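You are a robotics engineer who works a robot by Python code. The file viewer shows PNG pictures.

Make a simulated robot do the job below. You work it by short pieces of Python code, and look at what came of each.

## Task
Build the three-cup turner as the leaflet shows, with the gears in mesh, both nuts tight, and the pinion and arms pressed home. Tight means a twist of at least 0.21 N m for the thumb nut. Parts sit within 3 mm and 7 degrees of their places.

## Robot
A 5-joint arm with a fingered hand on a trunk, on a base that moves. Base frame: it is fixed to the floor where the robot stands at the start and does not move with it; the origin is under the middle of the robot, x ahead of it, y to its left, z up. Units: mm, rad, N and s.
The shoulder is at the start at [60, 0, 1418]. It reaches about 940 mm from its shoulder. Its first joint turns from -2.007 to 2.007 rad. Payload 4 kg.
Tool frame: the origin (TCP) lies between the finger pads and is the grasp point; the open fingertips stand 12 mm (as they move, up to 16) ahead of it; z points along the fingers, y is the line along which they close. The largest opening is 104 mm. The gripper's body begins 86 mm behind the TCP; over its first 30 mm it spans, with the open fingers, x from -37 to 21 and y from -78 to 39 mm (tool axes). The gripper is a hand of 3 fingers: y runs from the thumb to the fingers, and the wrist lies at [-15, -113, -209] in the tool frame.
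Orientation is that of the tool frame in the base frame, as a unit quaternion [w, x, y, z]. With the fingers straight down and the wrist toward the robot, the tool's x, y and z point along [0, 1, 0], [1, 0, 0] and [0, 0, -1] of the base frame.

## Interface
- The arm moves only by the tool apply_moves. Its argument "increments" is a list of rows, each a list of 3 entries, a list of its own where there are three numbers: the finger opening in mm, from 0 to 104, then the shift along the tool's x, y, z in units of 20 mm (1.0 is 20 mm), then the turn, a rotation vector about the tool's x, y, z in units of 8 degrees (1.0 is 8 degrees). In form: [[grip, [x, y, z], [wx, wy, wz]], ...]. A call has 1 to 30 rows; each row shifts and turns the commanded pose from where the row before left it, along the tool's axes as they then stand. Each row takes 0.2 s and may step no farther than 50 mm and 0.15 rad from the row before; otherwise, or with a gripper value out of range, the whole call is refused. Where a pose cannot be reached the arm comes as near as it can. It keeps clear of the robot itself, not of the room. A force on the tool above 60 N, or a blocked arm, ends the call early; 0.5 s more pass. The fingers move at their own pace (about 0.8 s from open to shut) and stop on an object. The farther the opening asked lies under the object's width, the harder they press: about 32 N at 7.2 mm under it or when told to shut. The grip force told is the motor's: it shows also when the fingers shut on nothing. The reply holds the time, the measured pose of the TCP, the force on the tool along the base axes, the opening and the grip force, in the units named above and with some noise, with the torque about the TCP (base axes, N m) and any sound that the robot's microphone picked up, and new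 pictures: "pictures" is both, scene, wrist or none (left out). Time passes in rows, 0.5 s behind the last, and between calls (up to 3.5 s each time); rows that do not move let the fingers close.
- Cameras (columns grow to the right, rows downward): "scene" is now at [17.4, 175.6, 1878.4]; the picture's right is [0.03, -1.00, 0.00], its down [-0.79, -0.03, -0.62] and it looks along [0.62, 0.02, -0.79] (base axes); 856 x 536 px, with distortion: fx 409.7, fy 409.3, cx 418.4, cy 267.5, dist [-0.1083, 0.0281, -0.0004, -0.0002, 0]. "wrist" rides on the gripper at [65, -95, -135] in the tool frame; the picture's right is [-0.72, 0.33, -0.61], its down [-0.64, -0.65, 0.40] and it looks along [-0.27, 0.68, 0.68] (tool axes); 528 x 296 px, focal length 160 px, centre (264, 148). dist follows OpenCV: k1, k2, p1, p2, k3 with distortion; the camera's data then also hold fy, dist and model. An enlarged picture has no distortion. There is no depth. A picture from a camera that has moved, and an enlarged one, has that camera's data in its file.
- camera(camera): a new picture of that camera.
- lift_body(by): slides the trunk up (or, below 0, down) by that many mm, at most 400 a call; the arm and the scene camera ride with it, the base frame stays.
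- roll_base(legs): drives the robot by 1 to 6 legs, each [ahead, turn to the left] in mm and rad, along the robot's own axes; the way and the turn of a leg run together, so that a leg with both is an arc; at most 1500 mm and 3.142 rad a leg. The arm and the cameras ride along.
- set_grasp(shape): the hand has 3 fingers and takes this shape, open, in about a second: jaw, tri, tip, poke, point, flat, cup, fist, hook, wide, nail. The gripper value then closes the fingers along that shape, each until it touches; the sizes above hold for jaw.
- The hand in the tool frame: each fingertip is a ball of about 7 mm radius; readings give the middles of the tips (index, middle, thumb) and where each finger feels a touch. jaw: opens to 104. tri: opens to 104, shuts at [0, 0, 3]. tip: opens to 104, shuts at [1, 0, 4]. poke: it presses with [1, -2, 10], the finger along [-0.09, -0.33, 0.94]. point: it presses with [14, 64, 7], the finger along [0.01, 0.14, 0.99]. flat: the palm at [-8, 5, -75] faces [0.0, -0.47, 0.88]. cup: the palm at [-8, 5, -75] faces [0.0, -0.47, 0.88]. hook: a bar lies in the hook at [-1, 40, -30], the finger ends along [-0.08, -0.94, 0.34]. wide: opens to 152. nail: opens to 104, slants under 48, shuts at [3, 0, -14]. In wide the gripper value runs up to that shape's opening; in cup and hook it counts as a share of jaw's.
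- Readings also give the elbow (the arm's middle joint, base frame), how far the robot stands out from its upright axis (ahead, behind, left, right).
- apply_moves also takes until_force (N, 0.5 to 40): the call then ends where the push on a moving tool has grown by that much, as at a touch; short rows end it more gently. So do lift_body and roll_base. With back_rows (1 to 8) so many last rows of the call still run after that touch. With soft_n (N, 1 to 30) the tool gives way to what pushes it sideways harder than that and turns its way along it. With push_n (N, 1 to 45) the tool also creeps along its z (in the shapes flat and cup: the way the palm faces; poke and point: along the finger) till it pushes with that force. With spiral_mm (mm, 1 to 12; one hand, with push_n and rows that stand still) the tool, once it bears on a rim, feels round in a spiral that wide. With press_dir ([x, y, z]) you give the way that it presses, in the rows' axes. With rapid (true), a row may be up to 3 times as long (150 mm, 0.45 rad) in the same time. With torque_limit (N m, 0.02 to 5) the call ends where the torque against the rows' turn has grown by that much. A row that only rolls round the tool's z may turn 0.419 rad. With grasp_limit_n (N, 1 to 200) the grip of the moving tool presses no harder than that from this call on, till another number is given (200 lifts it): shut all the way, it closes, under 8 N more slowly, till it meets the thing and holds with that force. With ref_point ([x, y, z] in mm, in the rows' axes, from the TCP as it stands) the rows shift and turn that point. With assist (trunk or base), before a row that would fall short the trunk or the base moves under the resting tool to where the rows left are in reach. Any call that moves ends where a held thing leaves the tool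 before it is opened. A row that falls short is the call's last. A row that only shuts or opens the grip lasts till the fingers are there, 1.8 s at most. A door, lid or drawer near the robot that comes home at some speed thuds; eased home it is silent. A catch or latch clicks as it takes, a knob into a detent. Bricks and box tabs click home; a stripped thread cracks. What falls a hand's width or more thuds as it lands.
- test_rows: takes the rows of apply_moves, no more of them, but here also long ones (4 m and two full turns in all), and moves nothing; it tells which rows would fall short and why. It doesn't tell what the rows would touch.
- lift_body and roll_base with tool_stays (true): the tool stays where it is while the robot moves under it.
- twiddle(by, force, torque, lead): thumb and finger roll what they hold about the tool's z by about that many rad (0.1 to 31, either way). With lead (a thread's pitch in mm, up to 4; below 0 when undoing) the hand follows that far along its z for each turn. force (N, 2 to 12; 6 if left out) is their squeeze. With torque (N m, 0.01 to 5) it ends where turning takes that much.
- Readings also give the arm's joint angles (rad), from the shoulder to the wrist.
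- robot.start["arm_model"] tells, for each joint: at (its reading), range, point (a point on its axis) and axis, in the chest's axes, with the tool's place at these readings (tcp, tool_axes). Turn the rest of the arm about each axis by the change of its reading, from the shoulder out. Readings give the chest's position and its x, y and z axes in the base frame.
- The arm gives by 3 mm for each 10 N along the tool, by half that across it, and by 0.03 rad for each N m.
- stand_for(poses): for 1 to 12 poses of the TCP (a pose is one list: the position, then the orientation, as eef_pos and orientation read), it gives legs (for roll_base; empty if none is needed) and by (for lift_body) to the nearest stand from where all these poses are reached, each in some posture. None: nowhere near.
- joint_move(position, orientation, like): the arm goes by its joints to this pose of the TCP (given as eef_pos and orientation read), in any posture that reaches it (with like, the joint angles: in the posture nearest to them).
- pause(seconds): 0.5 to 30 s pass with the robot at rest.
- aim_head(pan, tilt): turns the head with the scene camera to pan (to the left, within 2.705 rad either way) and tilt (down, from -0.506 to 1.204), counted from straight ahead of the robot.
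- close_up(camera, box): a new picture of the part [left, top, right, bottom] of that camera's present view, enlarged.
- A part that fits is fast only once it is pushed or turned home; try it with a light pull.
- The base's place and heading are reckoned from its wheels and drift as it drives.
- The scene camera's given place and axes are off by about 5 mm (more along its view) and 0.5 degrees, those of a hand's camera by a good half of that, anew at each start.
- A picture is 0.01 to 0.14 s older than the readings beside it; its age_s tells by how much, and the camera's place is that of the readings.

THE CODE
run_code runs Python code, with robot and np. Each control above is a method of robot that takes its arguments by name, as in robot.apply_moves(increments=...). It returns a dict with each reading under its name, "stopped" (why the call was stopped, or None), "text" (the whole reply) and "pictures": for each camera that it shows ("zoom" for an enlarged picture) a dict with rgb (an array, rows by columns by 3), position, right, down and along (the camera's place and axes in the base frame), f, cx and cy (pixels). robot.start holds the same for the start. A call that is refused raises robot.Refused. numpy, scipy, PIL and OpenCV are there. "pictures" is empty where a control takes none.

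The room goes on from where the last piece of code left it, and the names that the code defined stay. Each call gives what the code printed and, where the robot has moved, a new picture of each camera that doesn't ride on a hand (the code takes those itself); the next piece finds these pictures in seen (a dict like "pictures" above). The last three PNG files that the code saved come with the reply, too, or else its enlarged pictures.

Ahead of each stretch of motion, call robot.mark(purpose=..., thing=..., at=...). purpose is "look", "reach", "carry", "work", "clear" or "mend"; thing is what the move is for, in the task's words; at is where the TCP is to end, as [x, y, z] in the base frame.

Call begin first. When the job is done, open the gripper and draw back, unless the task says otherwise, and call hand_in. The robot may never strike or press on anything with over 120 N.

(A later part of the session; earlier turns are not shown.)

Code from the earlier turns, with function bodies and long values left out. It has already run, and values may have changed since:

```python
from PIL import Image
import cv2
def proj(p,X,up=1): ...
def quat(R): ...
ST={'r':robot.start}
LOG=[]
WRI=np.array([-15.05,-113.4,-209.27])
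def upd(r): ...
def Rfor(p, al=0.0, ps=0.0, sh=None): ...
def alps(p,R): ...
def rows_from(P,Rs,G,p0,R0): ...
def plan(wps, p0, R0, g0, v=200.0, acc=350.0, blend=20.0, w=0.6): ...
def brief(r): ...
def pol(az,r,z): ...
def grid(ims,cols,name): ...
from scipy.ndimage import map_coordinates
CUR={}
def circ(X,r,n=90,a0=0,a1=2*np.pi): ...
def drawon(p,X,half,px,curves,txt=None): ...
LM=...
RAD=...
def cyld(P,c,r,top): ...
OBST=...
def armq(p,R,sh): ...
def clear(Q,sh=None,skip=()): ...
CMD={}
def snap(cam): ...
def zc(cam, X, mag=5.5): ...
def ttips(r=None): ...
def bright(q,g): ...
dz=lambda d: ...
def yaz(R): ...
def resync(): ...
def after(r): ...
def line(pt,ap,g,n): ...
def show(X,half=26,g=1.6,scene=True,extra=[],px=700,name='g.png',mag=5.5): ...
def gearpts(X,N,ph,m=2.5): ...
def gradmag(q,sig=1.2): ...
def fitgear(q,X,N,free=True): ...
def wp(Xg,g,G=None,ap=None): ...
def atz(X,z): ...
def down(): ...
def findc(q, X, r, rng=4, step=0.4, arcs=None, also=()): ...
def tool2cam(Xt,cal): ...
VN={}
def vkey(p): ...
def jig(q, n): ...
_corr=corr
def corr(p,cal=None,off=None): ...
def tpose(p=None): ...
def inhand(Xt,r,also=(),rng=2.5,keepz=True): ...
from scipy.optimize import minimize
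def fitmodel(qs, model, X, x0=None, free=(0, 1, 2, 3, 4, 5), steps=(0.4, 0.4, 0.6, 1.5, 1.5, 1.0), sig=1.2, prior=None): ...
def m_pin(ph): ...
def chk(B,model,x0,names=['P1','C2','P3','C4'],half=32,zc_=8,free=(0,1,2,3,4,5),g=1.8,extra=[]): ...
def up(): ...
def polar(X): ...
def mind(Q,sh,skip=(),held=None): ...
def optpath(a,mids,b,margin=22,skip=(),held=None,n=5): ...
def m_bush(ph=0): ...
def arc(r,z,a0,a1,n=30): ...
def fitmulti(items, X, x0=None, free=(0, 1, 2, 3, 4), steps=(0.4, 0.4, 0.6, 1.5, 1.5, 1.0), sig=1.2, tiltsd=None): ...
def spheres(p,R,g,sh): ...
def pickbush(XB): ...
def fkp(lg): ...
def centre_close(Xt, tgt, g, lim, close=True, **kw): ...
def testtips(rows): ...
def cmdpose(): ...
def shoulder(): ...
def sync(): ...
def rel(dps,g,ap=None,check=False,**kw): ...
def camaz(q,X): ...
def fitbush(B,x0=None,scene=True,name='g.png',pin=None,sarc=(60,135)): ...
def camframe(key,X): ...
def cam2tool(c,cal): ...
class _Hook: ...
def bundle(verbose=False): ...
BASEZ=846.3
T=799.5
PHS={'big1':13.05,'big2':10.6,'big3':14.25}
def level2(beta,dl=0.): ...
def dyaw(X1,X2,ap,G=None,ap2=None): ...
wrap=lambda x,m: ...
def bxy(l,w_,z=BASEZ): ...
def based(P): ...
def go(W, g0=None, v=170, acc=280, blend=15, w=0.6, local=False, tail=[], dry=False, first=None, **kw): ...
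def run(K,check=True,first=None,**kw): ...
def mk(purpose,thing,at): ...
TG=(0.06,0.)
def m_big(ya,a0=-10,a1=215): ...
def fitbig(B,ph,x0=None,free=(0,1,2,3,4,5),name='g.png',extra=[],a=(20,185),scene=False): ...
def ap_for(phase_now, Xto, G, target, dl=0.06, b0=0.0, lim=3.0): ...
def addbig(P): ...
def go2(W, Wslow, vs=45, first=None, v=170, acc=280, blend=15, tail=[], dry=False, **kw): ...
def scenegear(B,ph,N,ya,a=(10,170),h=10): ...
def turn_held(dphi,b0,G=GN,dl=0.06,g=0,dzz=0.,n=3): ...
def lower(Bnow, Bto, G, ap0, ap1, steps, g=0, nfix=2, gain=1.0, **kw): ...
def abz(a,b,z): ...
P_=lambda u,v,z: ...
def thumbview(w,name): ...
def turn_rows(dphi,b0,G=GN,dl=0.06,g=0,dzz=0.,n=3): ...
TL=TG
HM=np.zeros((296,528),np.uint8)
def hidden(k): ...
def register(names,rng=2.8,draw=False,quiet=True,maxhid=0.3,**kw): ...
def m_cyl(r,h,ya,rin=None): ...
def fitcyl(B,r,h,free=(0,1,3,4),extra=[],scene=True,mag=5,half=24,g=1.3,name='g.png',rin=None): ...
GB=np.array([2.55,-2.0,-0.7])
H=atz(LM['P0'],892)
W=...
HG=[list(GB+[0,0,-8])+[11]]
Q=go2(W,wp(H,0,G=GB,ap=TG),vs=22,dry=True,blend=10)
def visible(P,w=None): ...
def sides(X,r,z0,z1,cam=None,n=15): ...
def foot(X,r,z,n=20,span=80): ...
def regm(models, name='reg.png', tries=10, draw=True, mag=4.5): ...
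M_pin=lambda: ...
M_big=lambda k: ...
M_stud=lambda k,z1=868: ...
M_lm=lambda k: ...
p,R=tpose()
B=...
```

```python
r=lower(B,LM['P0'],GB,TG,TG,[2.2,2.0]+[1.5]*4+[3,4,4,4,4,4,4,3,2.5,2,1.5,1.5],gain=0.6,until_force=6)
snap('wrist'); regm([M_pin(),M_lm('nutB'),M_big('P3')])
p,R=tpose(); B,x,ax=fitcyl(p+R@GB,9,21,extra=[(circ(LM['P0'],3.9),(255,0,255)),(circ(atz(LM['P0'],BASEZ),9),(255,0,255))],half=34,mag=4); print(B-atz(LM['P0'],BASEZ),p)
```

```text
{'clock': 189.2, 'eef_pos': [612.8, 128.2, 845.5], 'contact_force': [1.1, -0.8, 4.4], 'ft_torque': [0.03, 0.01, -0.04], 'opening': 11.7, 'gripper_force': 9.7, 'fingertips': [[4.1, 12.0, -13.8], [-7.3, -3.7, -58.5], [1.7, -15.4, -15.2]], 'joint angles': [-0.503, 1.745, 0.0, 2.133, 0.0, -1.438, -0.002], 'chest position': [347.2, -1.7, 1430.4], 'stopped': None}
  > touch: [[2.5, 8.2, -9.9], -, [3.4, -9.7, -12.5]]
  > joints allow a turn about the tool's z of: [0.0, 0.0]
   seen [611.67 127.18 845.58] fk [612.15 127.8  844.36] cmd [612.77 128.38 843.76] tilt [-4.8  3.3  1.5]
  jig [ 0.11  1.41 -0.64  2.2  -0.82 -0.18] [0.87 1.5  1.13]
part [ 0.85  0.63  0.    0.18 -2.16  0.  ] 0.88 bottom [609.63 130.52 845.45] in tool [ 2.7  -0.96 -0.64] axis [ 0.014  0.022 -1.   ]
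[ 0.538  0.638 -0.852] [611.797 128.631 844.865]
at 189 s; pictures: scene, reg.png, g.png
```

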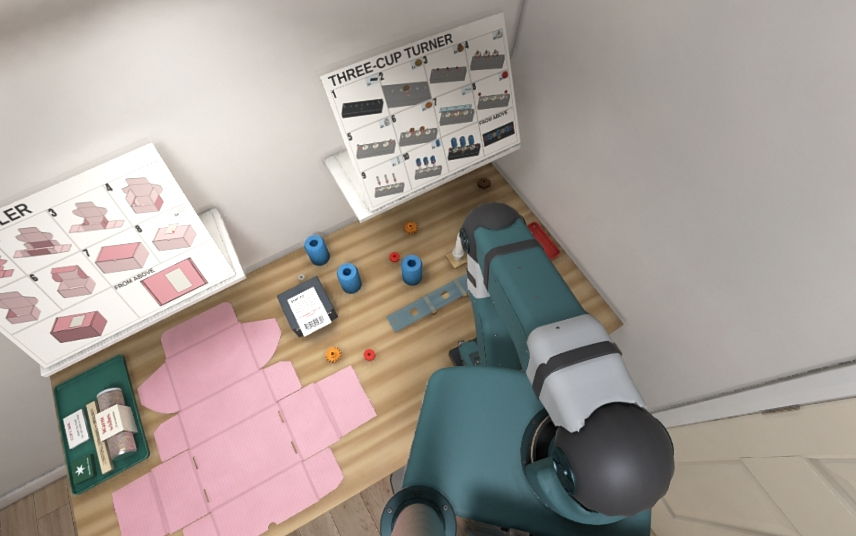

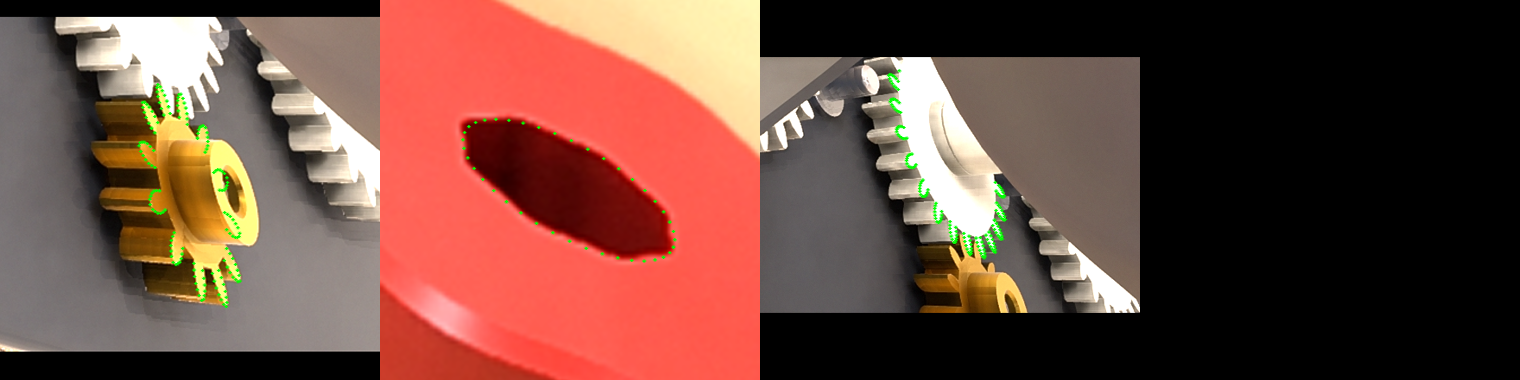

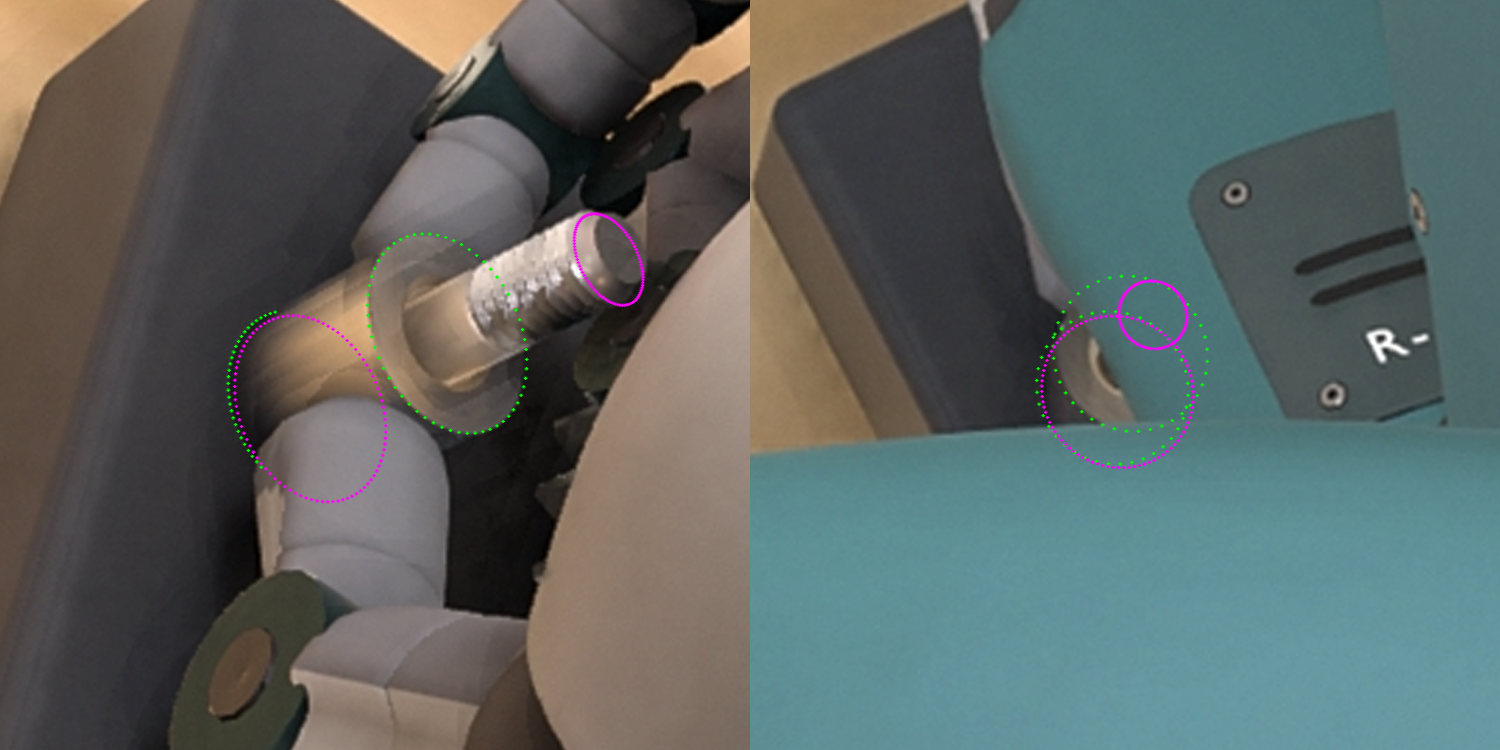

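```python
SHAPE=[None]
def spheres(p,R,g,sh):
    def seg(a,b,r0,r1,n=5): return [list(np.array(a)*(1-t)+np.array(b)*t)+[r0*(1-t)+r1*t] for t in np.linspace(0,1,n)]
    shp=SHAPE[0] or ST['r']['shape']
    if shp=='nail' and g<=50:
        g=max(g,12); k=g/2+7; M=(0,-47-0.2*(g-10),-55); S=seg((2,k,-14),(4,k+26,-44),7.5,12)+seg((4,k+26,-44),(8,25,-90),12,14)+seg((-10,-4,-45),(-16,32,-62),10,13)+seg((1,-k,-14),(0,-k-22,-27),8.5,11)+seg((0,-k-22,-27),M,11,13)
    else:
        g=max(g,15); k=max(g/2+14,36); M=(0,-31-0.22*g,-50); K_=(0,-0.4*g-20,-22)
        S=seg((0,g/2+7,4),(6,k,-35),7.5,11)+seg((6,k,-35),(8,25,-90),11,14)+(seg((-10,-4,-45),(-16,32,-62),10,13) if shp in('tip','nail') else seg((-11,g/2+7,4),(-14,k,-35),7.5,11))+seg((0,-g/2-8,3),K_,8.5,10.5)+seg(K_,M,10.5,13)
    S=np.array(S+seg(M,(0,-28,-82),13,17,3)+[[-5,-45,-118,30]]+seg((-8,-5,-105),WRI,34,39)+[[65,-95,-140,18]]); P=p+S[:,:3]@R.T; w,e,D=armq(p,R,sh); F=np.array(seg(w,e,40,54,10))
    return np.vstack([P,F[:,:3]]),np.r_[S[:,3],F[:,3]],D
print(sorted(set(round(l['chest position'][2]) for l in LOG if 'chest position' in l)))
OBST.pop('spacerA',None); OBST['P0']=lambda Q,c=LM['P0'].copy():np.minimum(cyld(Q,c,4,886),cyld(Q,c,9,867.5))
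GT=np.array([0.5,0,3.2]); SHAPE[0]='tip'
for al in (-6,-8,-10,-12):
    for Z in (1270,):
        sh=atz(shoulder(),Z); ap=(np.radians(al),0); k=np.array([wp(atz(LM['spacerA'],z_),28,G=GT,ap=ap) for z_ in (812.5,830,850,870,890)]); print(al,Z,clear(k,sh))
        Rk=Rfor(k[0,:3],*ap); print('   ',robot.stand_for(poses=[[float(v) for v in list(k[0,:3])+list(quat(Rk))]])['text'][:200])
SHAPE[0]=None
```

```text
[1260, 1309, 1310, 1311, 1418, 1430, 1431, 1432]
-6 1270 ({'mshelf': (38.7, 4, 34), 'foam1': (20.6, 0, 29), 'table': (27.5, 0, 0), 'box': (1.9, 0, 24)}, 645, 668)
    legs: [[0.0, 0.785], [106.1, 0.0], [0.0, -0.262]]
by: -200.0
-8 1270 ({'mshelf': (36.1, 4, 34), 'foam1': (20.1, 0, 29), 'table': (26.8, 0, 0), 'box': (3.8, 0, 24)}, 652, 674)
    legs: [[0.0, 0.785], [106.1, 0.0], [0.0, -0.262]]
by: -200.0
-10 1270 ({'mshelf': (33.6, 4, 34), 'wall': (44.8, 0, 14), 'foam1': (19.6, 0, 29), 'table': (26.1, 0, 0), 'box': (5.8, 0, 24)}, 659, 681)
    legs: [[0.0, 0.785], [106.1, 0.0], [0.0, -0.262]]
by: -200.0
-12 1270 ({'mshelf': (31.2, 4, 34), 'wall': (42.9, 4, 14), 'foam1': (19.2, 0, 29), 'table': (25.4, 0, 0), 'box': (7.8, 0, 24)}, 666, 688)
    legs: [[0.0, 0.785], [106.1, 0.0], [0.0, -0.262]]
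by: -200.0
at 189 s; pictures: scene
```

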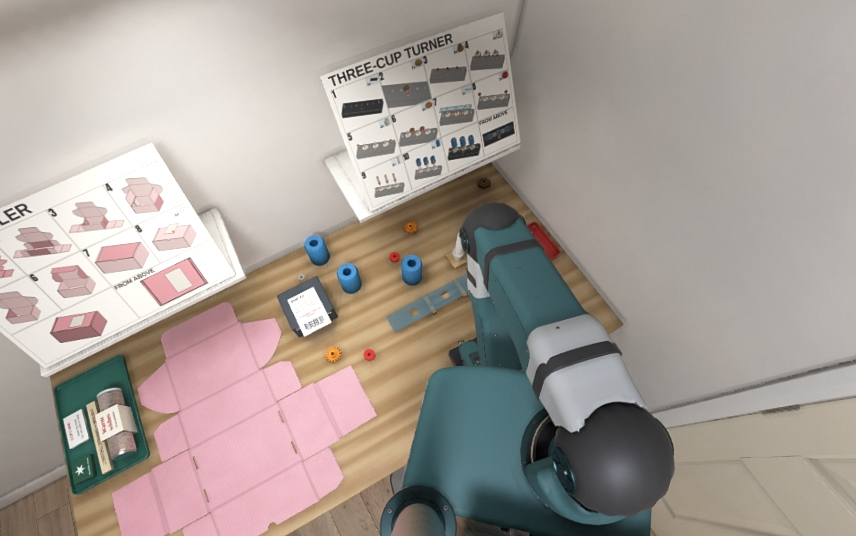

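```python
def testat(Ks,Z=None):
    # tests poses as if the trunk stood at Z, by raising them by the difference
    pc,Rc=sync(); up_=0 if Z is None else shoulder()[2]-Z; out=[]
    for k in Ks:
        p=np.array(k[:3])+dz(up_); R=Rfor(p,k[3],k[4]); t=robot.test_rows(increments=rows_from([p],[R],[k[5]],pc,Rc))['text']; out.append(t.split('\nfingertips')[0].replace('\n',' | ')[:260])
    return out
TS=(np.radians(-10),0.)
for Z in (1290,1270,1250): print(Z,testat([wp(atz(LM['spacerA'],z_),28,G=GT,ap=TS) for z_ in (812.5,900)],Z))
print(testat([list(pol(55,500,925))+[0,0,30],list(pol(58,580,925))+[0,0,30],list(pol(45,480,925))+[0,0,30],list(pol(30,440,925))+[0,0,30],wp(atz(LM['P6'],907),0,G=GT,ap=(0,0)),wp(atz(LM['P4'],890),0,ap=TG),wp(atz(LM['P2'],890),0,ap=TG),wp(atz(LM['idlerB'],816),0,ap=TG),wp(atz(LM['idlerB'],880),0,ap=TG)],1260))
```

```text
1290 ["would fall short: row 1 (row 1: the arm can't take that pose from this posture; short by 521.0 mm and 0.576 rad; another posture of the arm reaches the last pose; with assist the robot looks for a place from which the rows are in reach)", "would fall short: row 1 (row 1: the arm can't take that pose from this posture; short by 547.0 mm and 0.593 rad; another posture of the arm reaches the last pose; with assist the robot looks for a place from which the rows are in reach)"]
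1270 ["would fall short: row 1 (row 1: the arm can't take that pose from this posture; short by 526.0 mm and 0.576 rad; another posture of the arm reaches the last pose; with assist the robot looks for a place from which the rows are in reach)", "would fall short: row 1 (row 1: the arm can't take that pose from this posture; short by 554.0 mm and 0.593 rad; another posture of the arm reaches the last pose; with assist the robot looks for a place from which the rows are in reach)"]
1250 ["would fall short: row 1 (row 1: the arm can't take that pose from this posture; short by 531.0 mm and 0.576 rad; another posture of the arm reaches the last pose; with assist the robot looks for a place from which the rows are in reach)", "would fall short: row 1 (row 1: the arm can't take that pose from this posture; short by 562.0 mm and 0.593 rad; another posture of the arm reaches the last pose; with assist the robot looks for a place from which the rows are in reach)"]
["would fall short: row 1 (row 1: the arm can't take that pose from this posture; short by 362.0 mm and 0.401 rad; another posture of the arm reaches the last pose; with assist the robot looks for a place from which the rows are in reach)", "would fall short: row 1 (row 1: the arm can't take that pose from this posture; short by 432.0 mm and 0.454 rad; another posture of the arm reaches the last pose; with assist the robot looks for a place from which the rows are in reach)", "would fall short: row 1 (row 1: the arm can't take that pose from this posture; short by 288.0 mm and 0.209 rad; another posture of the arm reaches the last pose; with assist the robot looks for a place from which the rows are in reach)", 'every row is in reach', "would fall short: row 1 (row 1: the arm can't take that pose from this posture; short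 by 370.0 mm and 0.768 rad; another posture of the arm reaches the last pose; with assist the robot looks for a place from which the rows are in reach)", "would fall short: row 1 (row 1: the arm can't take that pose from this posture; short by 244.0 mm and 0.524 rad; another posture of the arm reaches the last pose; with assist the robot looks for a place from which the rows are in reach)", 'would fall short: row 1 (row 1: joint 3 at its end (1 is at the shoulder); short by 57.0 mm and 0.087 rad; no clear posture reaches the last pose from here; it does with the tool turned by [-0.052, 0.524, 0.0] rad about the base axes; with assist the robot loo', "would fall short: row 1 (row 1: the arm can't take that pose from this posture; short by 361.0 mm and 0.698 rad; another posture of the arm reaches the last pose; with assist the robot looks for a place from which the rows are in reach)", "would fall short: row 1 (row 1: the arm can't take that pose from this posture; short by 387.0 mm and 0.698 rad; another posture of the arm reaches the last pose; with assist the robot looks for a place from which the rows are in reach)"]
at 189 s; pictures: scene
```

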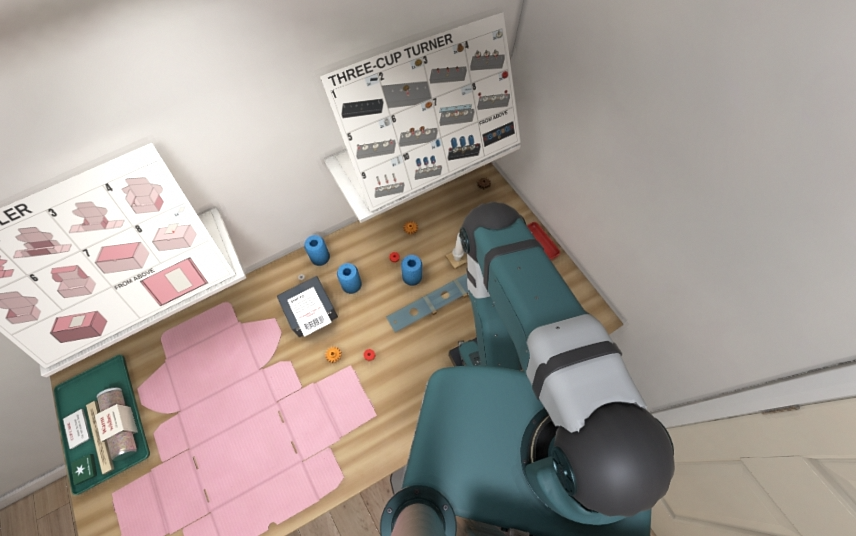

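```python
def testway(W,Z=None,lead=None,n=30):
    # W: waypoints as if the trunk stood at Z; lead: waypoints (as they are) that lead there
    pc,Rc=sync(); up_=0 if Z is None else shoulder()[2]-Z; x0,_=alps(pc,Rc)
    V=np.array([list(pc)+list(x0)+[30]]+[list(k) for k in (lead or [])]+[list(np.array(k,float)+[0,0,up_,0,0,0]) for k in W]); L=np.linalg.norm(np.diff(V[:,:3],axis=0),axis=1)+200*np.abs(np.diff(V[:,3:5],axis=0)).sum(1)+1
    m=np.maximum(1,np.floor(L/L.sum()*(n-len(L))).astype(int)+1); Q=np.vstack([a+(b-a)*np.linspace(0,1,k+1)[1:,None] for a,b,k in zip(V[:-1],V[1:],m)])
    t=robot.test_rows(increments=rows_from(Q[:,:3],[Rfor(k[:3],k[3],k[4]) for k in Q],Q[:,5],pc,Rc))['text']; return np.cumsum(m).tolist(),t.split('\nfingertips')[0].replace('\n',' | ')[:330]
L0=[list(pol(33,450,950))+[0,0,30]]
for Z in (1290,1270,1250): print(Z,testway([list(pol(33,520,925))+[0,0,30],list(pol(55,560,925))+[0,0,30]]+[wp(atz(LM['spacerA'],z_),28,G=GT,ap=TS) for z_ in (900,812.5)],Z,L0))
print(testway([list(pol(30,440,925))+[0,0,30],wp(atz(LM['P6'],907),0,G=GT,ap=(0,0)),wp(atz(LM['P4'],890),0,ap=TG)],1260,L0))
print(testway([list(pol(33,520,925))+[0,0,30],list(pol(55,520,925))+[0,0,30],wp(atz(LM['idlerB'],880),0,ap=TG),wp(atz(LM['idlerB'],816),0,ap=TG)],1260,L0))
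print(testway([list(pol(33,450,925))+[0,0,30],list(pol(50,450,925))+[0,0,30],list(pol(60,450,925))+[0,0,30]],1260,L0))
```

```text
1290 ([7, 11, 17, 23, 26], 'every row is in reach')
1270 ([7, 12, 18, 24, 27], 'every row is in reach')
1250 ([7, 12, 18, 24, 27], 'every row is in reach')
([8, 13, 24, 28], 'every row is in reach')
([8, 13, 19, 25, 27], 'every row is in reach')
([11, 18, 24, 28], 'every row is in reach')
at 189 s; pictures: scene
```

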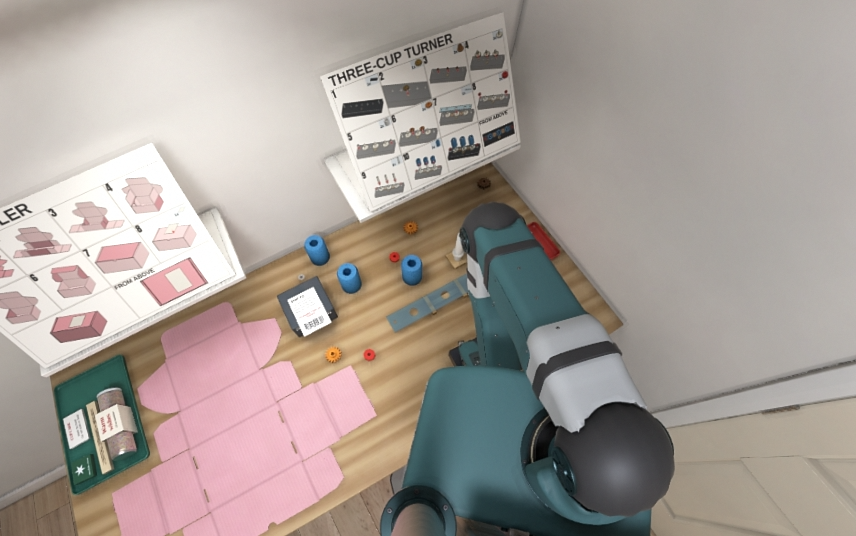

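```python
mk('clear','spacer',pol(52,470,915))
pc,Rc=sync(); run([list(pc+[0,0,1.8])+list(TL)+[0],list(pc+[0,0,1.8])+list(TL)+[22]],check=False) if False else None
def leave(W,g,unload=1.8,Wslow=None,vs=30,dry=False,v=190,acc=300,blend=15,**kw):
    # unload, open, then a flowing path, all in one call
    pc,Rc=sync(); x0,_=alps(pc,Rc); p1=pc+[0,0,unload]; pre=[list(p1)+list(x0)+[CMD['g']],list(p1)+list(x0)+[g]] if unload else [list(p1)+list(x0)+[g]]
    Q=plan([list(k) for k in W],p1,Rfor(p1,*x0),g,v=v,acc=acc,blend=blend)
    if Wslow is not None:
        if np.linalg.norm(Q[-1,:3]-Q[-2,:3])<vs*0.2: Q=np.vstack([Q[:-2],Q[-1:]])
        a=Q[-1]; b=np.array(Wslow,float); n=max(2,int(np.ceil(np.linalg.norm(b[:3]-a[:3])/(vs*0.2)))+1); t=np.linspace(0,1,n+1)[1:]; Q=np.vstack([Q,a+(b-a)*(1-(1-t)**1.6)[:,None]])
    print(len(Q),{k:v_ for k,v_ in zip(OBST,mind(Q[2:],shoulder()).min(0).round(0).tolist()) if v_<40})
    K=np.vstack([pre,Q]); assert len(K)<=30
    if dry:
        print(robot.test_rows(increments=rows_from(K[:,:3],[Rfor(k[:3],k[3],k[4]) for k in K],K[:,5],pc,Rc))['text'].split('\n')[0]); return Q
    return run(K,**kw)
W=[list(pc+[0,0,52])+list(TG)+[26],list(pol(44,350,915))+[0,0,30],list(pol(52,470,918))+[-0.08,0,40]]
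Q=leave(W,22,dry=True)
r=leave(W,22)
mk('reach','spacer',wp(atz(LM['spacerA'],812.5),28,G=GT,ap=TS))
r=upd(robot.set_grasp(shape='tip')); CMD['g']=104
r=upd(robot.lift_body(by=-155,tool_stays=True)); after(r); resync(); brief(r); print(tpose()[0],cmdpose()[0],shoulder())
```

```text
12 {'P0': 14.0}
every row is in reach
12 {'P0': 14.0}
{'clock': 192.9, 'eef_pos': [697.8, 369.3, 918.8], 'contact_force': [0.7, -0.1, 0.5], 'ft_torque': [-0.01, 0.01, -0.01], 'opening': 40.7, 'gripper_force': 0.0, 'fingertips': [[1.3, 27.1, -14.1], [-9.5, -4.2, -47.5], [2.5, -28.1, -14.6]], 'joint angles': [-0.874, 1.283, 0.0, 1.855, 0.0, -0.564, 0.002], 'chest position': [347.0, -1.2, 1430.3], 'stopped': None}
  > joints allow a turn about the tool's z of: [0.0, 0.0]
   seen [697.56 368.97 918.49] fk [698.25 369.47 918.88] cmd [696.66 369.31 918.  ] tilt [-0.2  1.4 -3.9]
{'clock': 197.0, 'eef_pos': [698.1, 370.2, 919.7], 'contact_force': [0.2, 0.9, -0.4], 'ft_torque': [-0.01, -0.01, 0.01], 'opening': 95.7, 'gripper_force': 0.0, 'fingertips': [[0.6, 56.9, 2.8], [-9.5, -4.2, -47.5], [-0.2, -59.8, 1.7]], 'joint angles': [-0.876, 0.822, 0.0, 2.142, 0.0, -0.389, 0.002], 'chest position': [347.4, -0.6, 1275.6], 'stopped': None}
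[697.147 369.22  918.801] [697.707 369.37  918.938] [ 407.3     -1.054 1275.6  ]
at 200 s; pictures: scene
```

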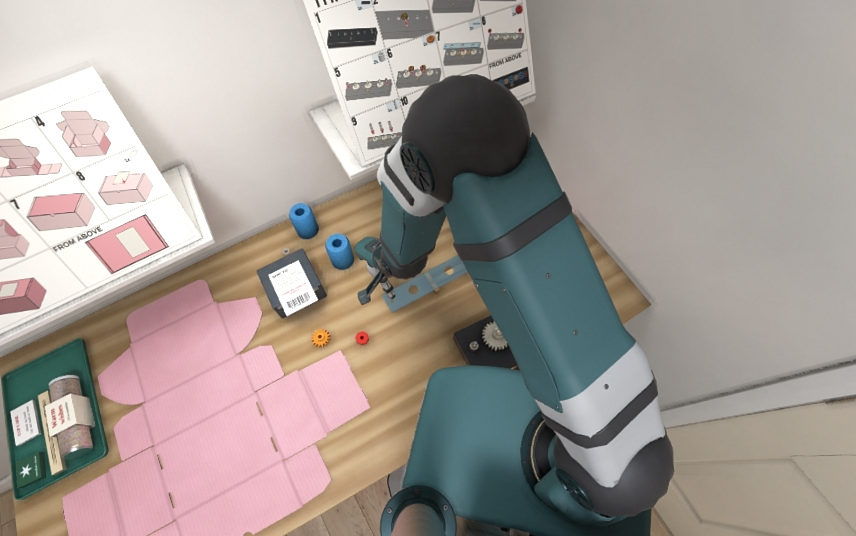

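```python
XS=atz(LM['spacerA'],812.5)
W=[wp(np.array([735,580,912]),36,G=GT,ap=TS),wp(atz(XS,895),30,G=GT,ap=TS),wp(atz(XS,862),28,G=GT,ap=TS)]
Q=go2(W,wp(atz(XS,848),28,G=GT,ap=TS),vs=30,dry=True)
r=go2(W,wp(atz(XS,848),28,G=GT,ap=TS),vs=30); TL=TS
snap('wrist'); register(['foam1','spacerA'],quiet=False)
w=corr(CUR['wrist']); im=cv2.resize(bright(w,1.3)['rgb'],None,fx=3,fy=3,interpolation=cv2.INTER_CUBIC)
for P in np.vstack([np.linspace(abz(927,-126,871),abz(927,-2,871),40),np.linspace(abz(927,-126,T),abz(927,-2,T),40),np.linspace(abz(927,-2,T),abz(927,-2,871),20)]):
    if np.dot(P-w['position'],w['along'])>10: u,v=proj(w,P); cv2.circle(im,(int(u*3),int(v*3)),2,(0,255,0),-1)
Image.fromarray(im).save('w.png')
B,x,ax=fitcyl(atz(LM['spacerA'],T),9,21,free=(0,1),scene=False); p,R=tpose(); print(B-(p+R@GT))
```

```text
15 ({'mshelf': (36.9, 9, 34), 'wall': (44.8, 10, 14), 'foam1': (29.9, 14, 13), 'foam2': (10.0, 3, 0), 'box': (10.2, 14, 19)}, 404, 671)
every row is in reach
15 ({'mshelf': (36.9, 9, 34), 'wall': (44.8, 10, 14), 'foam1': (29.9, 14, 13), 'foam2': (10.0, 3, 0), 'box': (10.2, 14, 19)}, 404, 671)
{'clock': 208.7, 'eef_pos': [745.0, 631.5, 849.8], 'contact_force': [1.2, 0.5, 0.5], 'ft_torque': [-0.04, 0.02, 0.02], 'opening': 30.1, 'gripper_force': 0.1, 'fingertips': [[0.5, 20.6, 4.5], [-9.5, -4.2, -47.5], [0.1, -20.9, 3.1]], 'joint angles': [-1.059, 1.484, 0.0, 0.764, 0.0, 0.422, 0.002], 'chest position': [347.4, -0.5, 1275.7], 'stopped': None}
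  > joints allow a turn about the tool's z of: [0.0, 0.0]
   seen [745.96 630.93 849.26] fk [745.69 631.12 849.13] cmd [745.79 630.9  851.15] tilt [ 0.2  0.1 -1.2]
  spacerA [ 0.31 -0.03] r 8.98 e 0.02 
  jig [-0.24  0.04 -0.12  0.04  0.07 -0.05] ['spacerA'] max res 0.0
part [-0.08 -0.02  0.    0.    0.    0.  ] 1.38 bottom [745.01 630.64 799.5 ] in tool [ 0.44  7.98 48.99] axis [ 0.    -0.173 -0.985]
[ -0.     -0.099 -46.485]
at 209 s; pictures: scene, w.png, g.png
```

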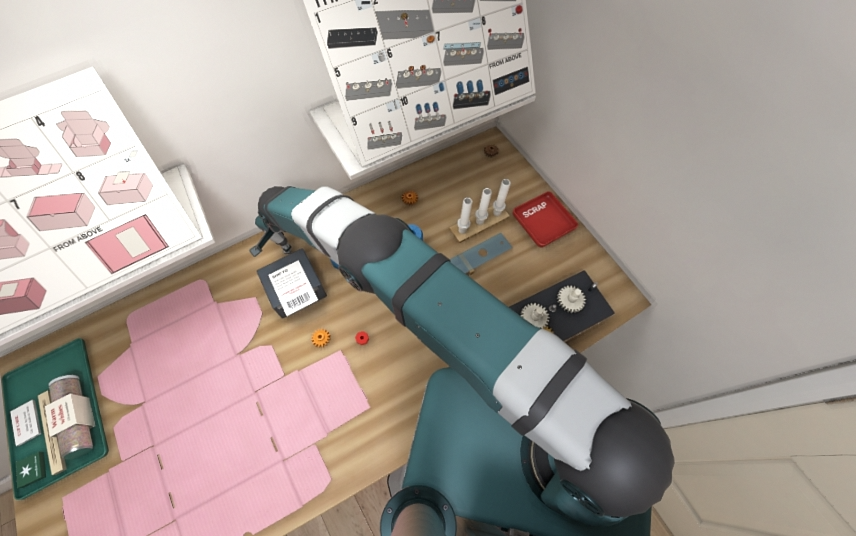

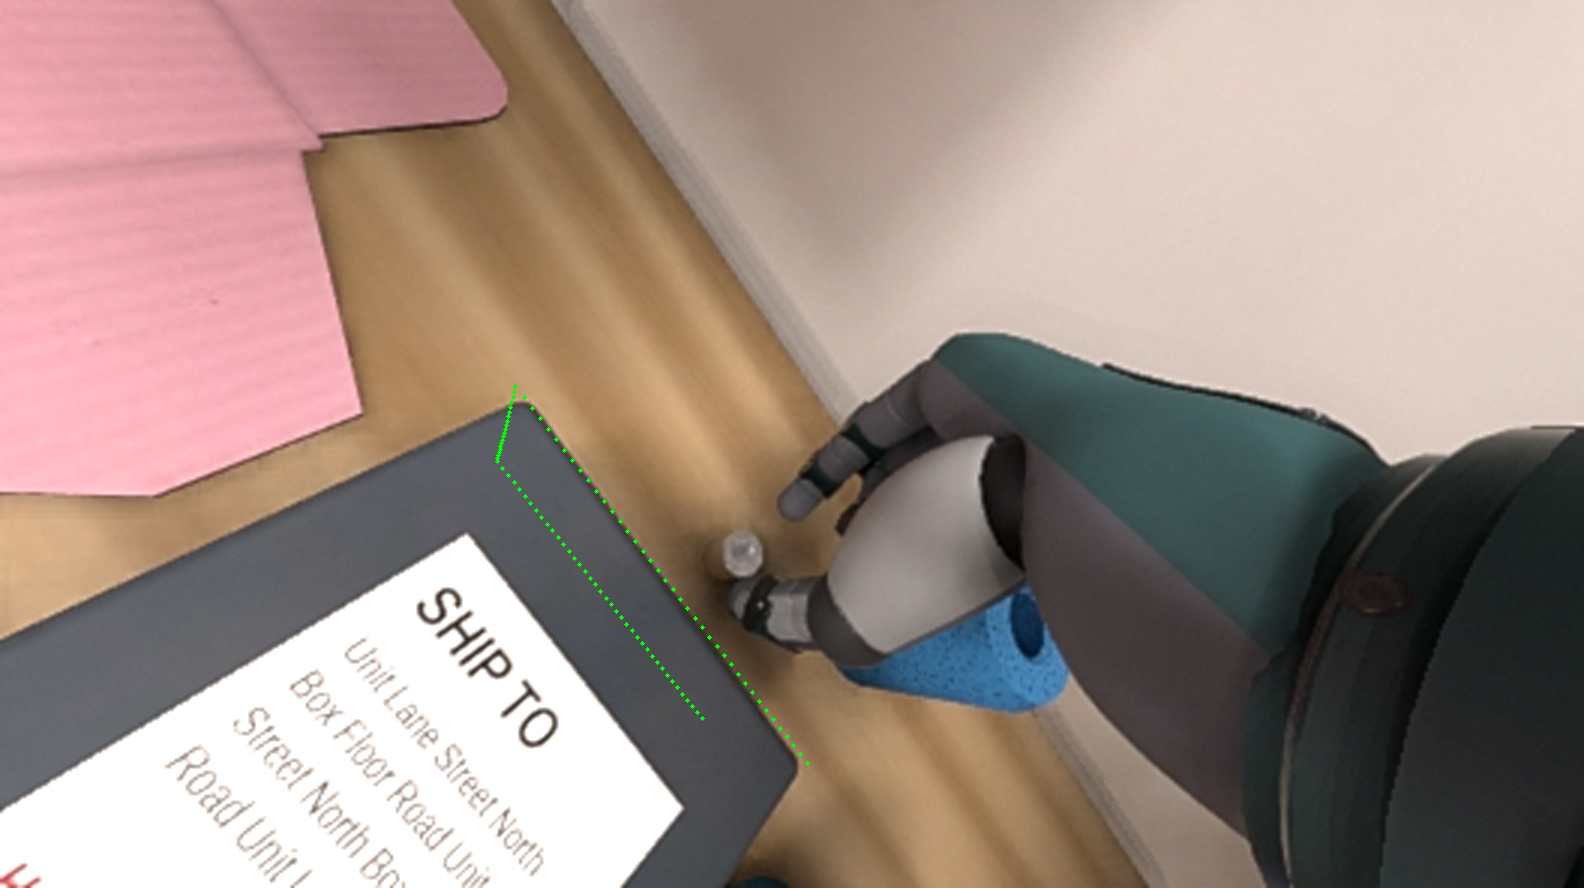

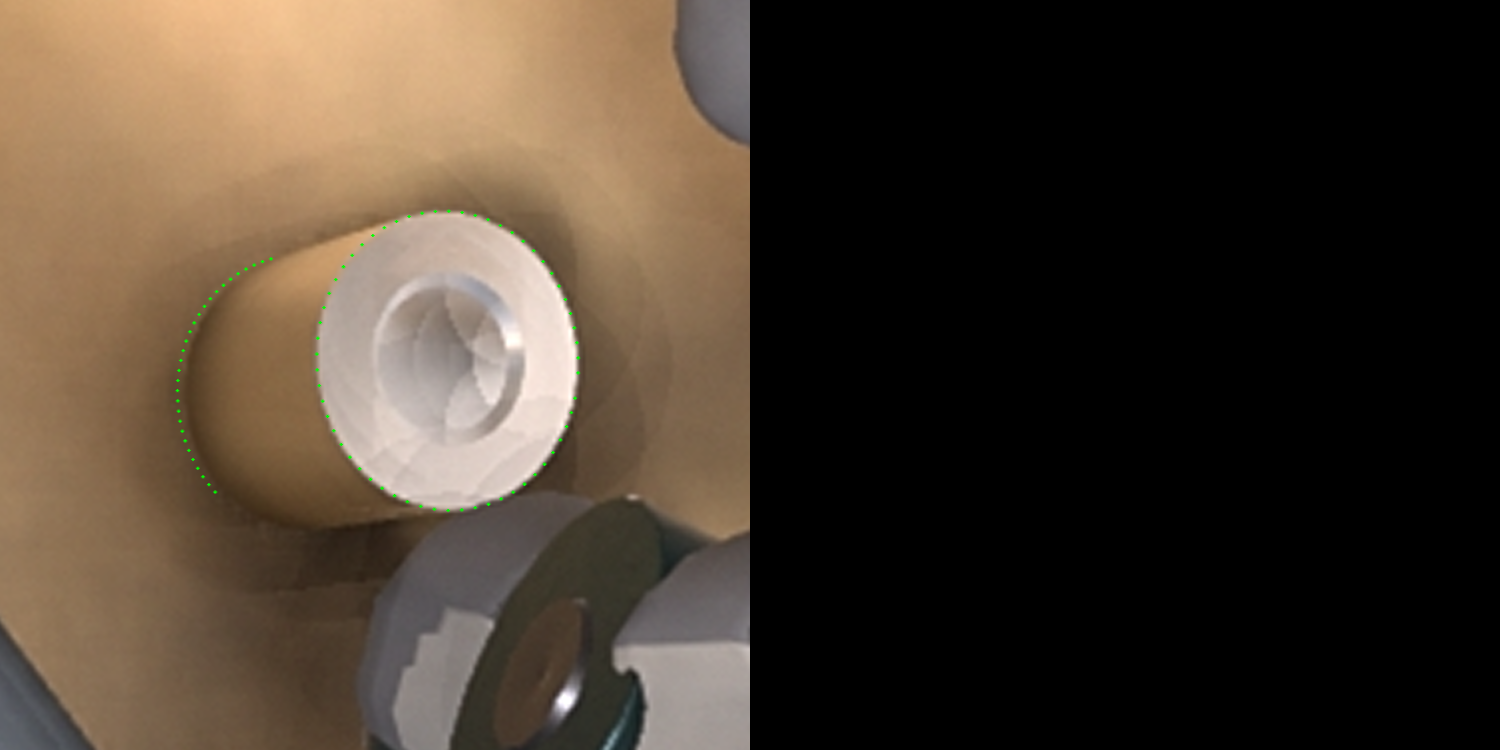

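```python
r=rel([[0,0,-4]]+[[0,0,-5]]*4+[[0,0,-4],[0,0,-3],[0,0,-2],[0,0,-1]],28,until_force=3)
snap('wrist'); B,x,ax=fitcyl(atz(LM['spacerA'],T),9,20.3,free=(0,1),scene=False); p,R=tpose(); print(B-(p+R@GT), ttips().round(1))
Image.fromarray(CUR['wrist']['rgb']).resize((1056,592),Image.LANCZOS).save('w.png')
```

```text
{'clock': 210.8, 'eef_pos': [745.3, 631.5, 818.2], 'contact_force': [-0.2, -0.9, -0.3], 'ft_torque': [0.01, 0.01, 0.02], 'opening': 30.1, 'gripper_force': 0.1, 'fingertips': [[0.5, 20.6, 4.5], [-9.5, -4.2, -47.5], [0.1, -20.9, 3.1]], 'joint angles': [-1.059, 1.593, 0.0, 0.635, 0.0, 0.442, 0.002], 'chest position': [347.5, -0.4, 1275.7], 'stopped': None}
  > joints allow a turn about the tool's z of: [0.0, 0.0]
   seen [745.04 631.74 817.46] fk [746.2  631.98 817.97] cmd [745.76 631.23 817.31] tilt [ 1.2  1.5 -0.8]
part [0.15 0.26 0.   0.   0.   0.  ] 1.46 bottom [745.24 630.92 799.5 ] in tool [-0.62  2.5  17.79] axis [ 0.002 -0.173 -0.985]
[  0.916  -0.591 -14.807] [[754.2 649.  809.5]
 [755.4 630.6 864.9]
 [734.6 613.4 818. ]]
at 211 s; pictures: scene, g.png, w.png
```

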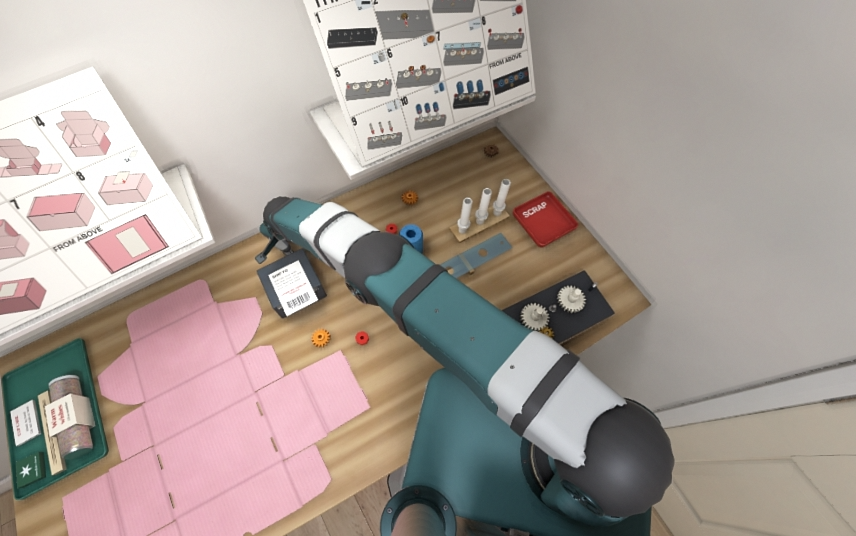

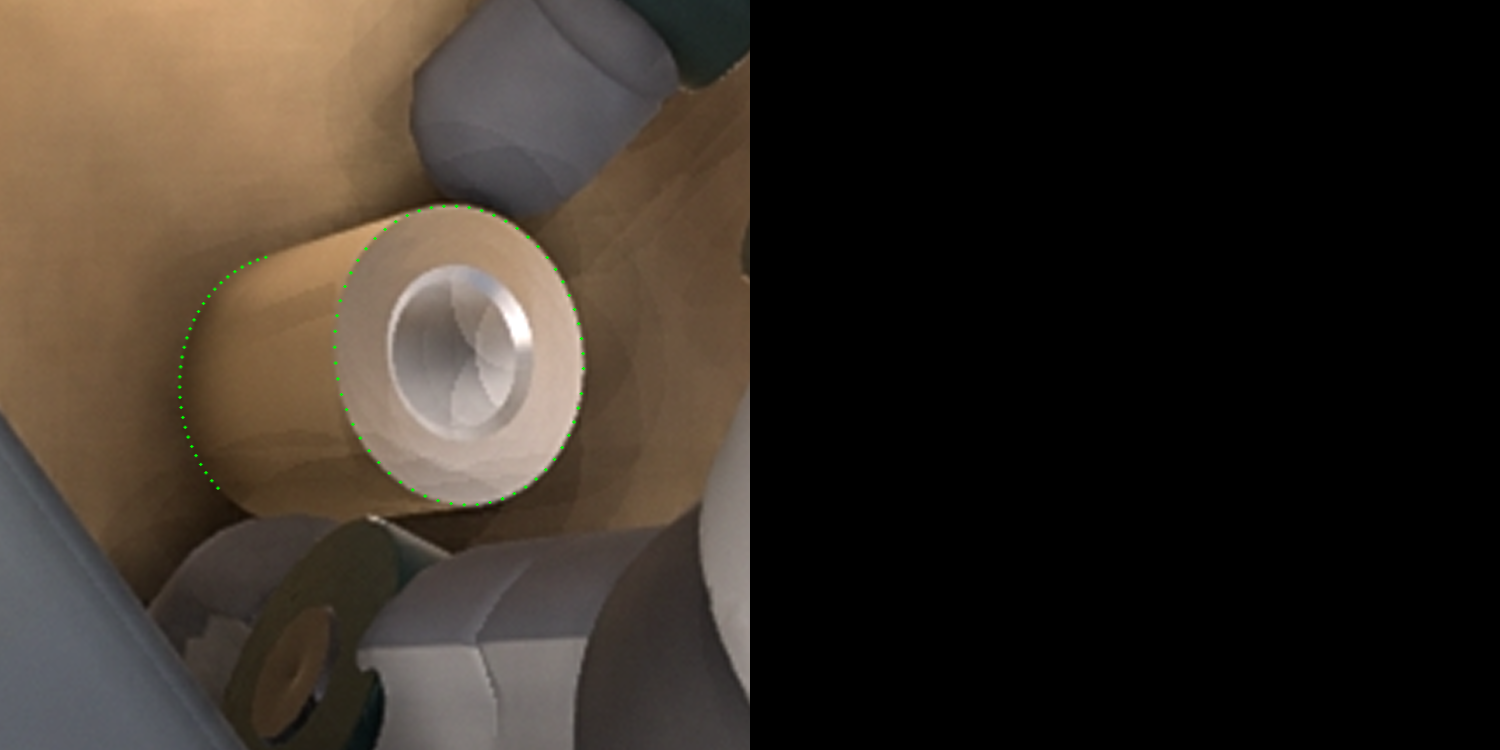

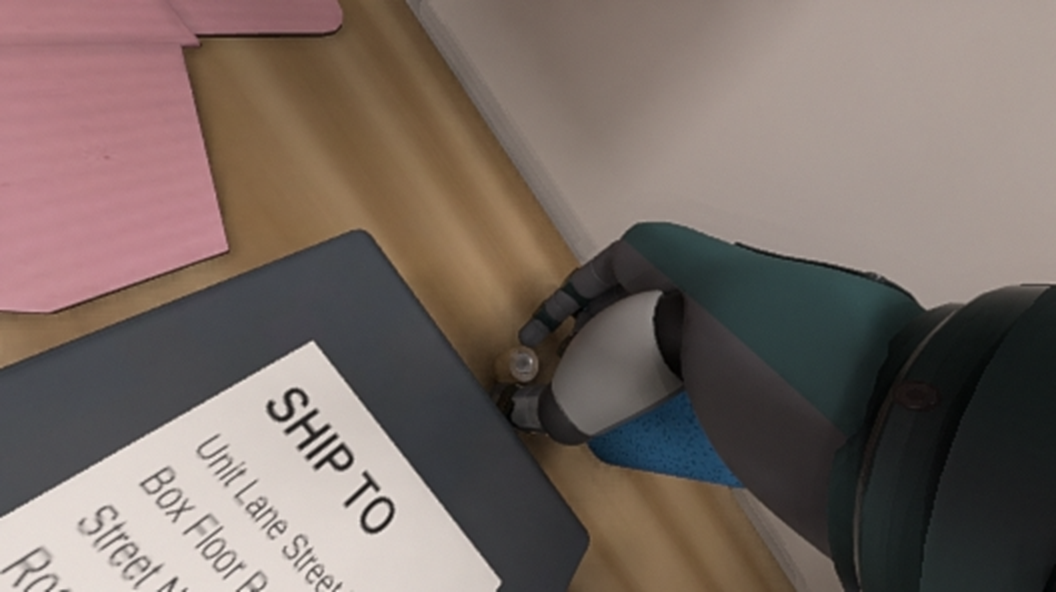

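```python
r=rel([[0.8,-0.5,-2.1],[0,0,0],[0,0,0]],[26,24,0],grasp_limit_n=10)
snap('wrist'); B,x,ax=fitcyl(atz(LM['spacerA'],T),9,20.3,scene=False); p,R=tpose(); print(B-(p+R@GT), ttips().round(1))
```

```text
{'clock': 212.3, 'eef_pos': [745.9, 631.5, 816.4], 'contact_force': [0.0, 0.7, 0.9], 'ft_torque': [0.03, 0.01, -0.01], 'opening': 19.9, 'gripper_force': 10.6, 'fingertips': [[1.3, 13.8, 3.0], [-8.9, -4.0, -55.9], [-0.4, -13.5, 1.7]], 'joint angles': [-1.059, 1.599, 0.0, 0.634, 0.0, 0.436, 0.002], 'chest position': [347.4, -0.5, 1275.7], 'stopped': None}
  > mean force: [0.32, 0.21, 0.7]
  > touch: [[0.0, 8.8, 3.6], -, [0.0, -8.1, 1.2]]
  > joints allow a turn about the tool's z of: [0.0, 0.0]
   seen [746.   630.8  815.59] fk [745.66 631.02 814.54] cmd [746.56 630.73 815.21] tilt [2.5 0.4 0.1]
part [ 1.57 -0.04  0.   -3.77  0.64  0.  ] 1.14 bottom [746.66 630.62 799.5 ] in tool [-0.68  2.93 15.82] axis [ 0.024 -0.11  -0.994]
[  1.364   0.051 -12.939] [[751.3 642.8 810.3]
 [756.6 631.3 871.3]
 [739.7 618.8 816.2]]
at 212 s; pictures: scene, g.png
```

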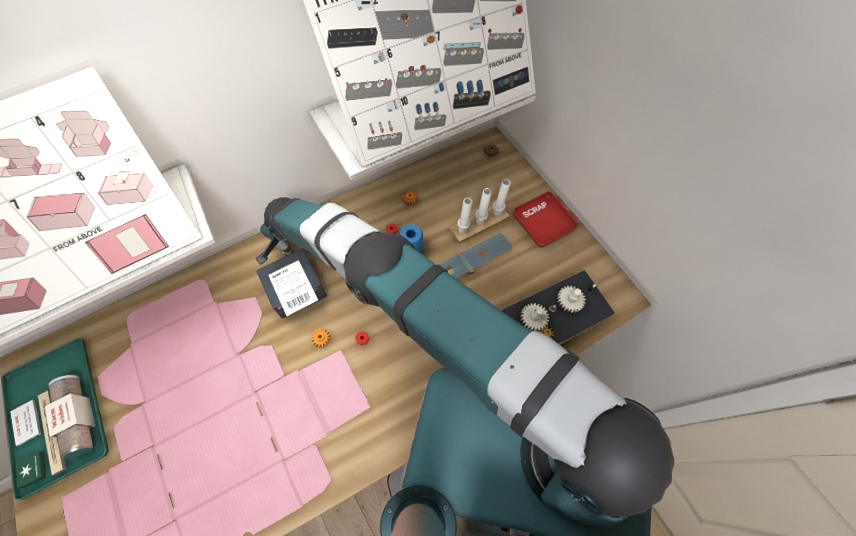

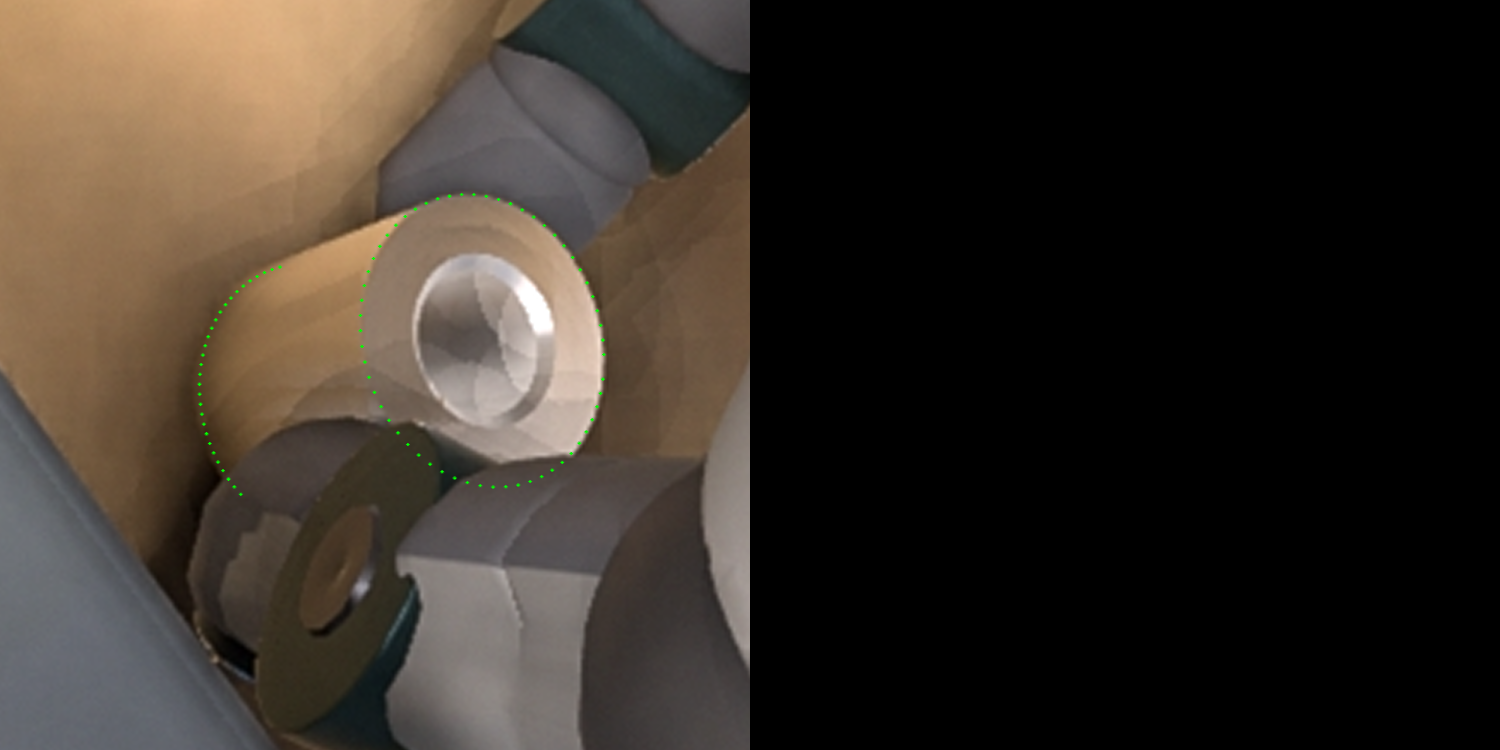

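```python
GB=R.T@(B-p); TS2=(np.radians(-5),0.); H=atz(LM['P6'],893)
W=[wp(atz(B,900),0,G=GB,ap=TS),wp(pol(55,560,916),0,G=GB,ap=TS),wp(pol(33,450,920),0,G=GB,ap=TS2),wp(pol(5,430,920),0,G=GB,ap=TS2),wp(H+[0,12,22],0,G=GB,ap=TS2),wp(H+[0,0,8],0,G=GB,ap=TS2)]
HG=[list(GB+[0,0,-8])+[11]]
Q=go2(W,wp(H,0,G=GB,ap=TS2),vs=25,dry=True,blend=14,v=230,acc=300); print({k:v for k,v in zip(OBST,mind(Q[1:],shoulder(),held=HG).min(0).round(0)) if v<50})
mk('carry','spacer',wp(atz(H,BASEZ),0,G=GB,ap=TS2))
r=go2(W,wp(H,0,G=GB,ap=TS2),vs=25,blend=14,v=230,acc=300); TL=TS2
snap('wrist'); regm([M_stud('P6',872),M_big('P5'),M_lm('P4'),M_lm('C4')])
p,R=tpose(); B,x,ax=fitcyl(p+R@GB,9,20.3,extra=[(circ(LM['P6'],3.9),(255,0,255)),(circ(atz(LM['P6'],BASEZ),3.9),(255,0,255))],half=34,mag=4); print(B-LM['P6'],p)
```

```text
26 ({'shelf': (36.8, 8, 29), 'mshelf': (28.9, 3, 34), 'wall': (44.4, 0, 14), 'foam1': (22.2, 0, 29), 'foam2': (24.0, 6, 0), 'foam3': (40.9, 10, 0), 'table': (32.6, 0, 0), 'P6': (11.7, 25, 0), 'box': (9.3, 0, 24), 'gP5': (28.3, 19, 15)}, 342, 681)
every row is in reach
{'shelf': np.float64(37.0), 'mshelf': np.float64(29.0), 'wall': np.float64(44.0), 'foam1': np.float64(27.0), 'foam2': np.float64(19.0), 'foam3': np.float64(41.0), 'table': np.float64(45.0), 'P6': np.float64(4.0), 'box': np.float64(13.0), 'base': np.float64(44.0), 'gP5': np.float64(28.0)}
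26 ({'shelf': (36.8, 8, 29), 'mshelf': (28.9, 3, 34), 'wall': (44.4, 0, 14), 'foam1': (22.2, 0, 29), 'foam2': (24.0, 6, 0), 'foam3': (40.9, 10, 0), 'table': (32.6, 0, 0), 'P6': (11.7, 25, 0), 'box': (9.3, 0, 24), 'gP5': (28.3, 19, 15)}, 342, 681)
{'clock': 218.0, 'eef_pos': [808.9, -112.8, 909.2], 'contact_force': [0.1, -0.8, 0.3], 'ft_torque': [0.02, -0.03, -0.01], 'opening': 18.3, 'gripper_force': 9.8, 'fingertips': [[1.3, 13.8, 3.0], [-9.4, -3.2, -58.6], [-0.4, -13.5, 1.7]], 'joint angles': [0.307, 0.819, 0.0, 2.288, 0.0, -0.52, 0.0], 'chest position': [347.5, -0.8, 1275.7], 'stopped': None}
  > touch: [[1.0, 9.7, 3.2], -, [0.4, -8.1, 1.3]]
  > joints allow a turn about the tool's z of: [0.0, 0.0]
   seen [ 808.73 -114.07  909.34] fk [ 809.38 -113.02  908.4 ] cmd [ 809.99 -112.36  909.02] tilt [ 0.5  2.6 -2. ]
  jig [ 0.52  0.41  0.01  0.63 -0.01  1.14] [0.53 0.97 0.64 1.04]
part [-0.84  0.97  0.    0.17  1.97  0.  ] 0.69 bottom [ 809.63 -113.81  893.32] in tool [-0.01  1.84 15.92] axis [ 0.008 -0.056 -0.998]
[-1.611 -0.345  8.162] [ 809.257 -113.686  909.338]
at 218 s; pictures: scene, reg.png, g.png
```

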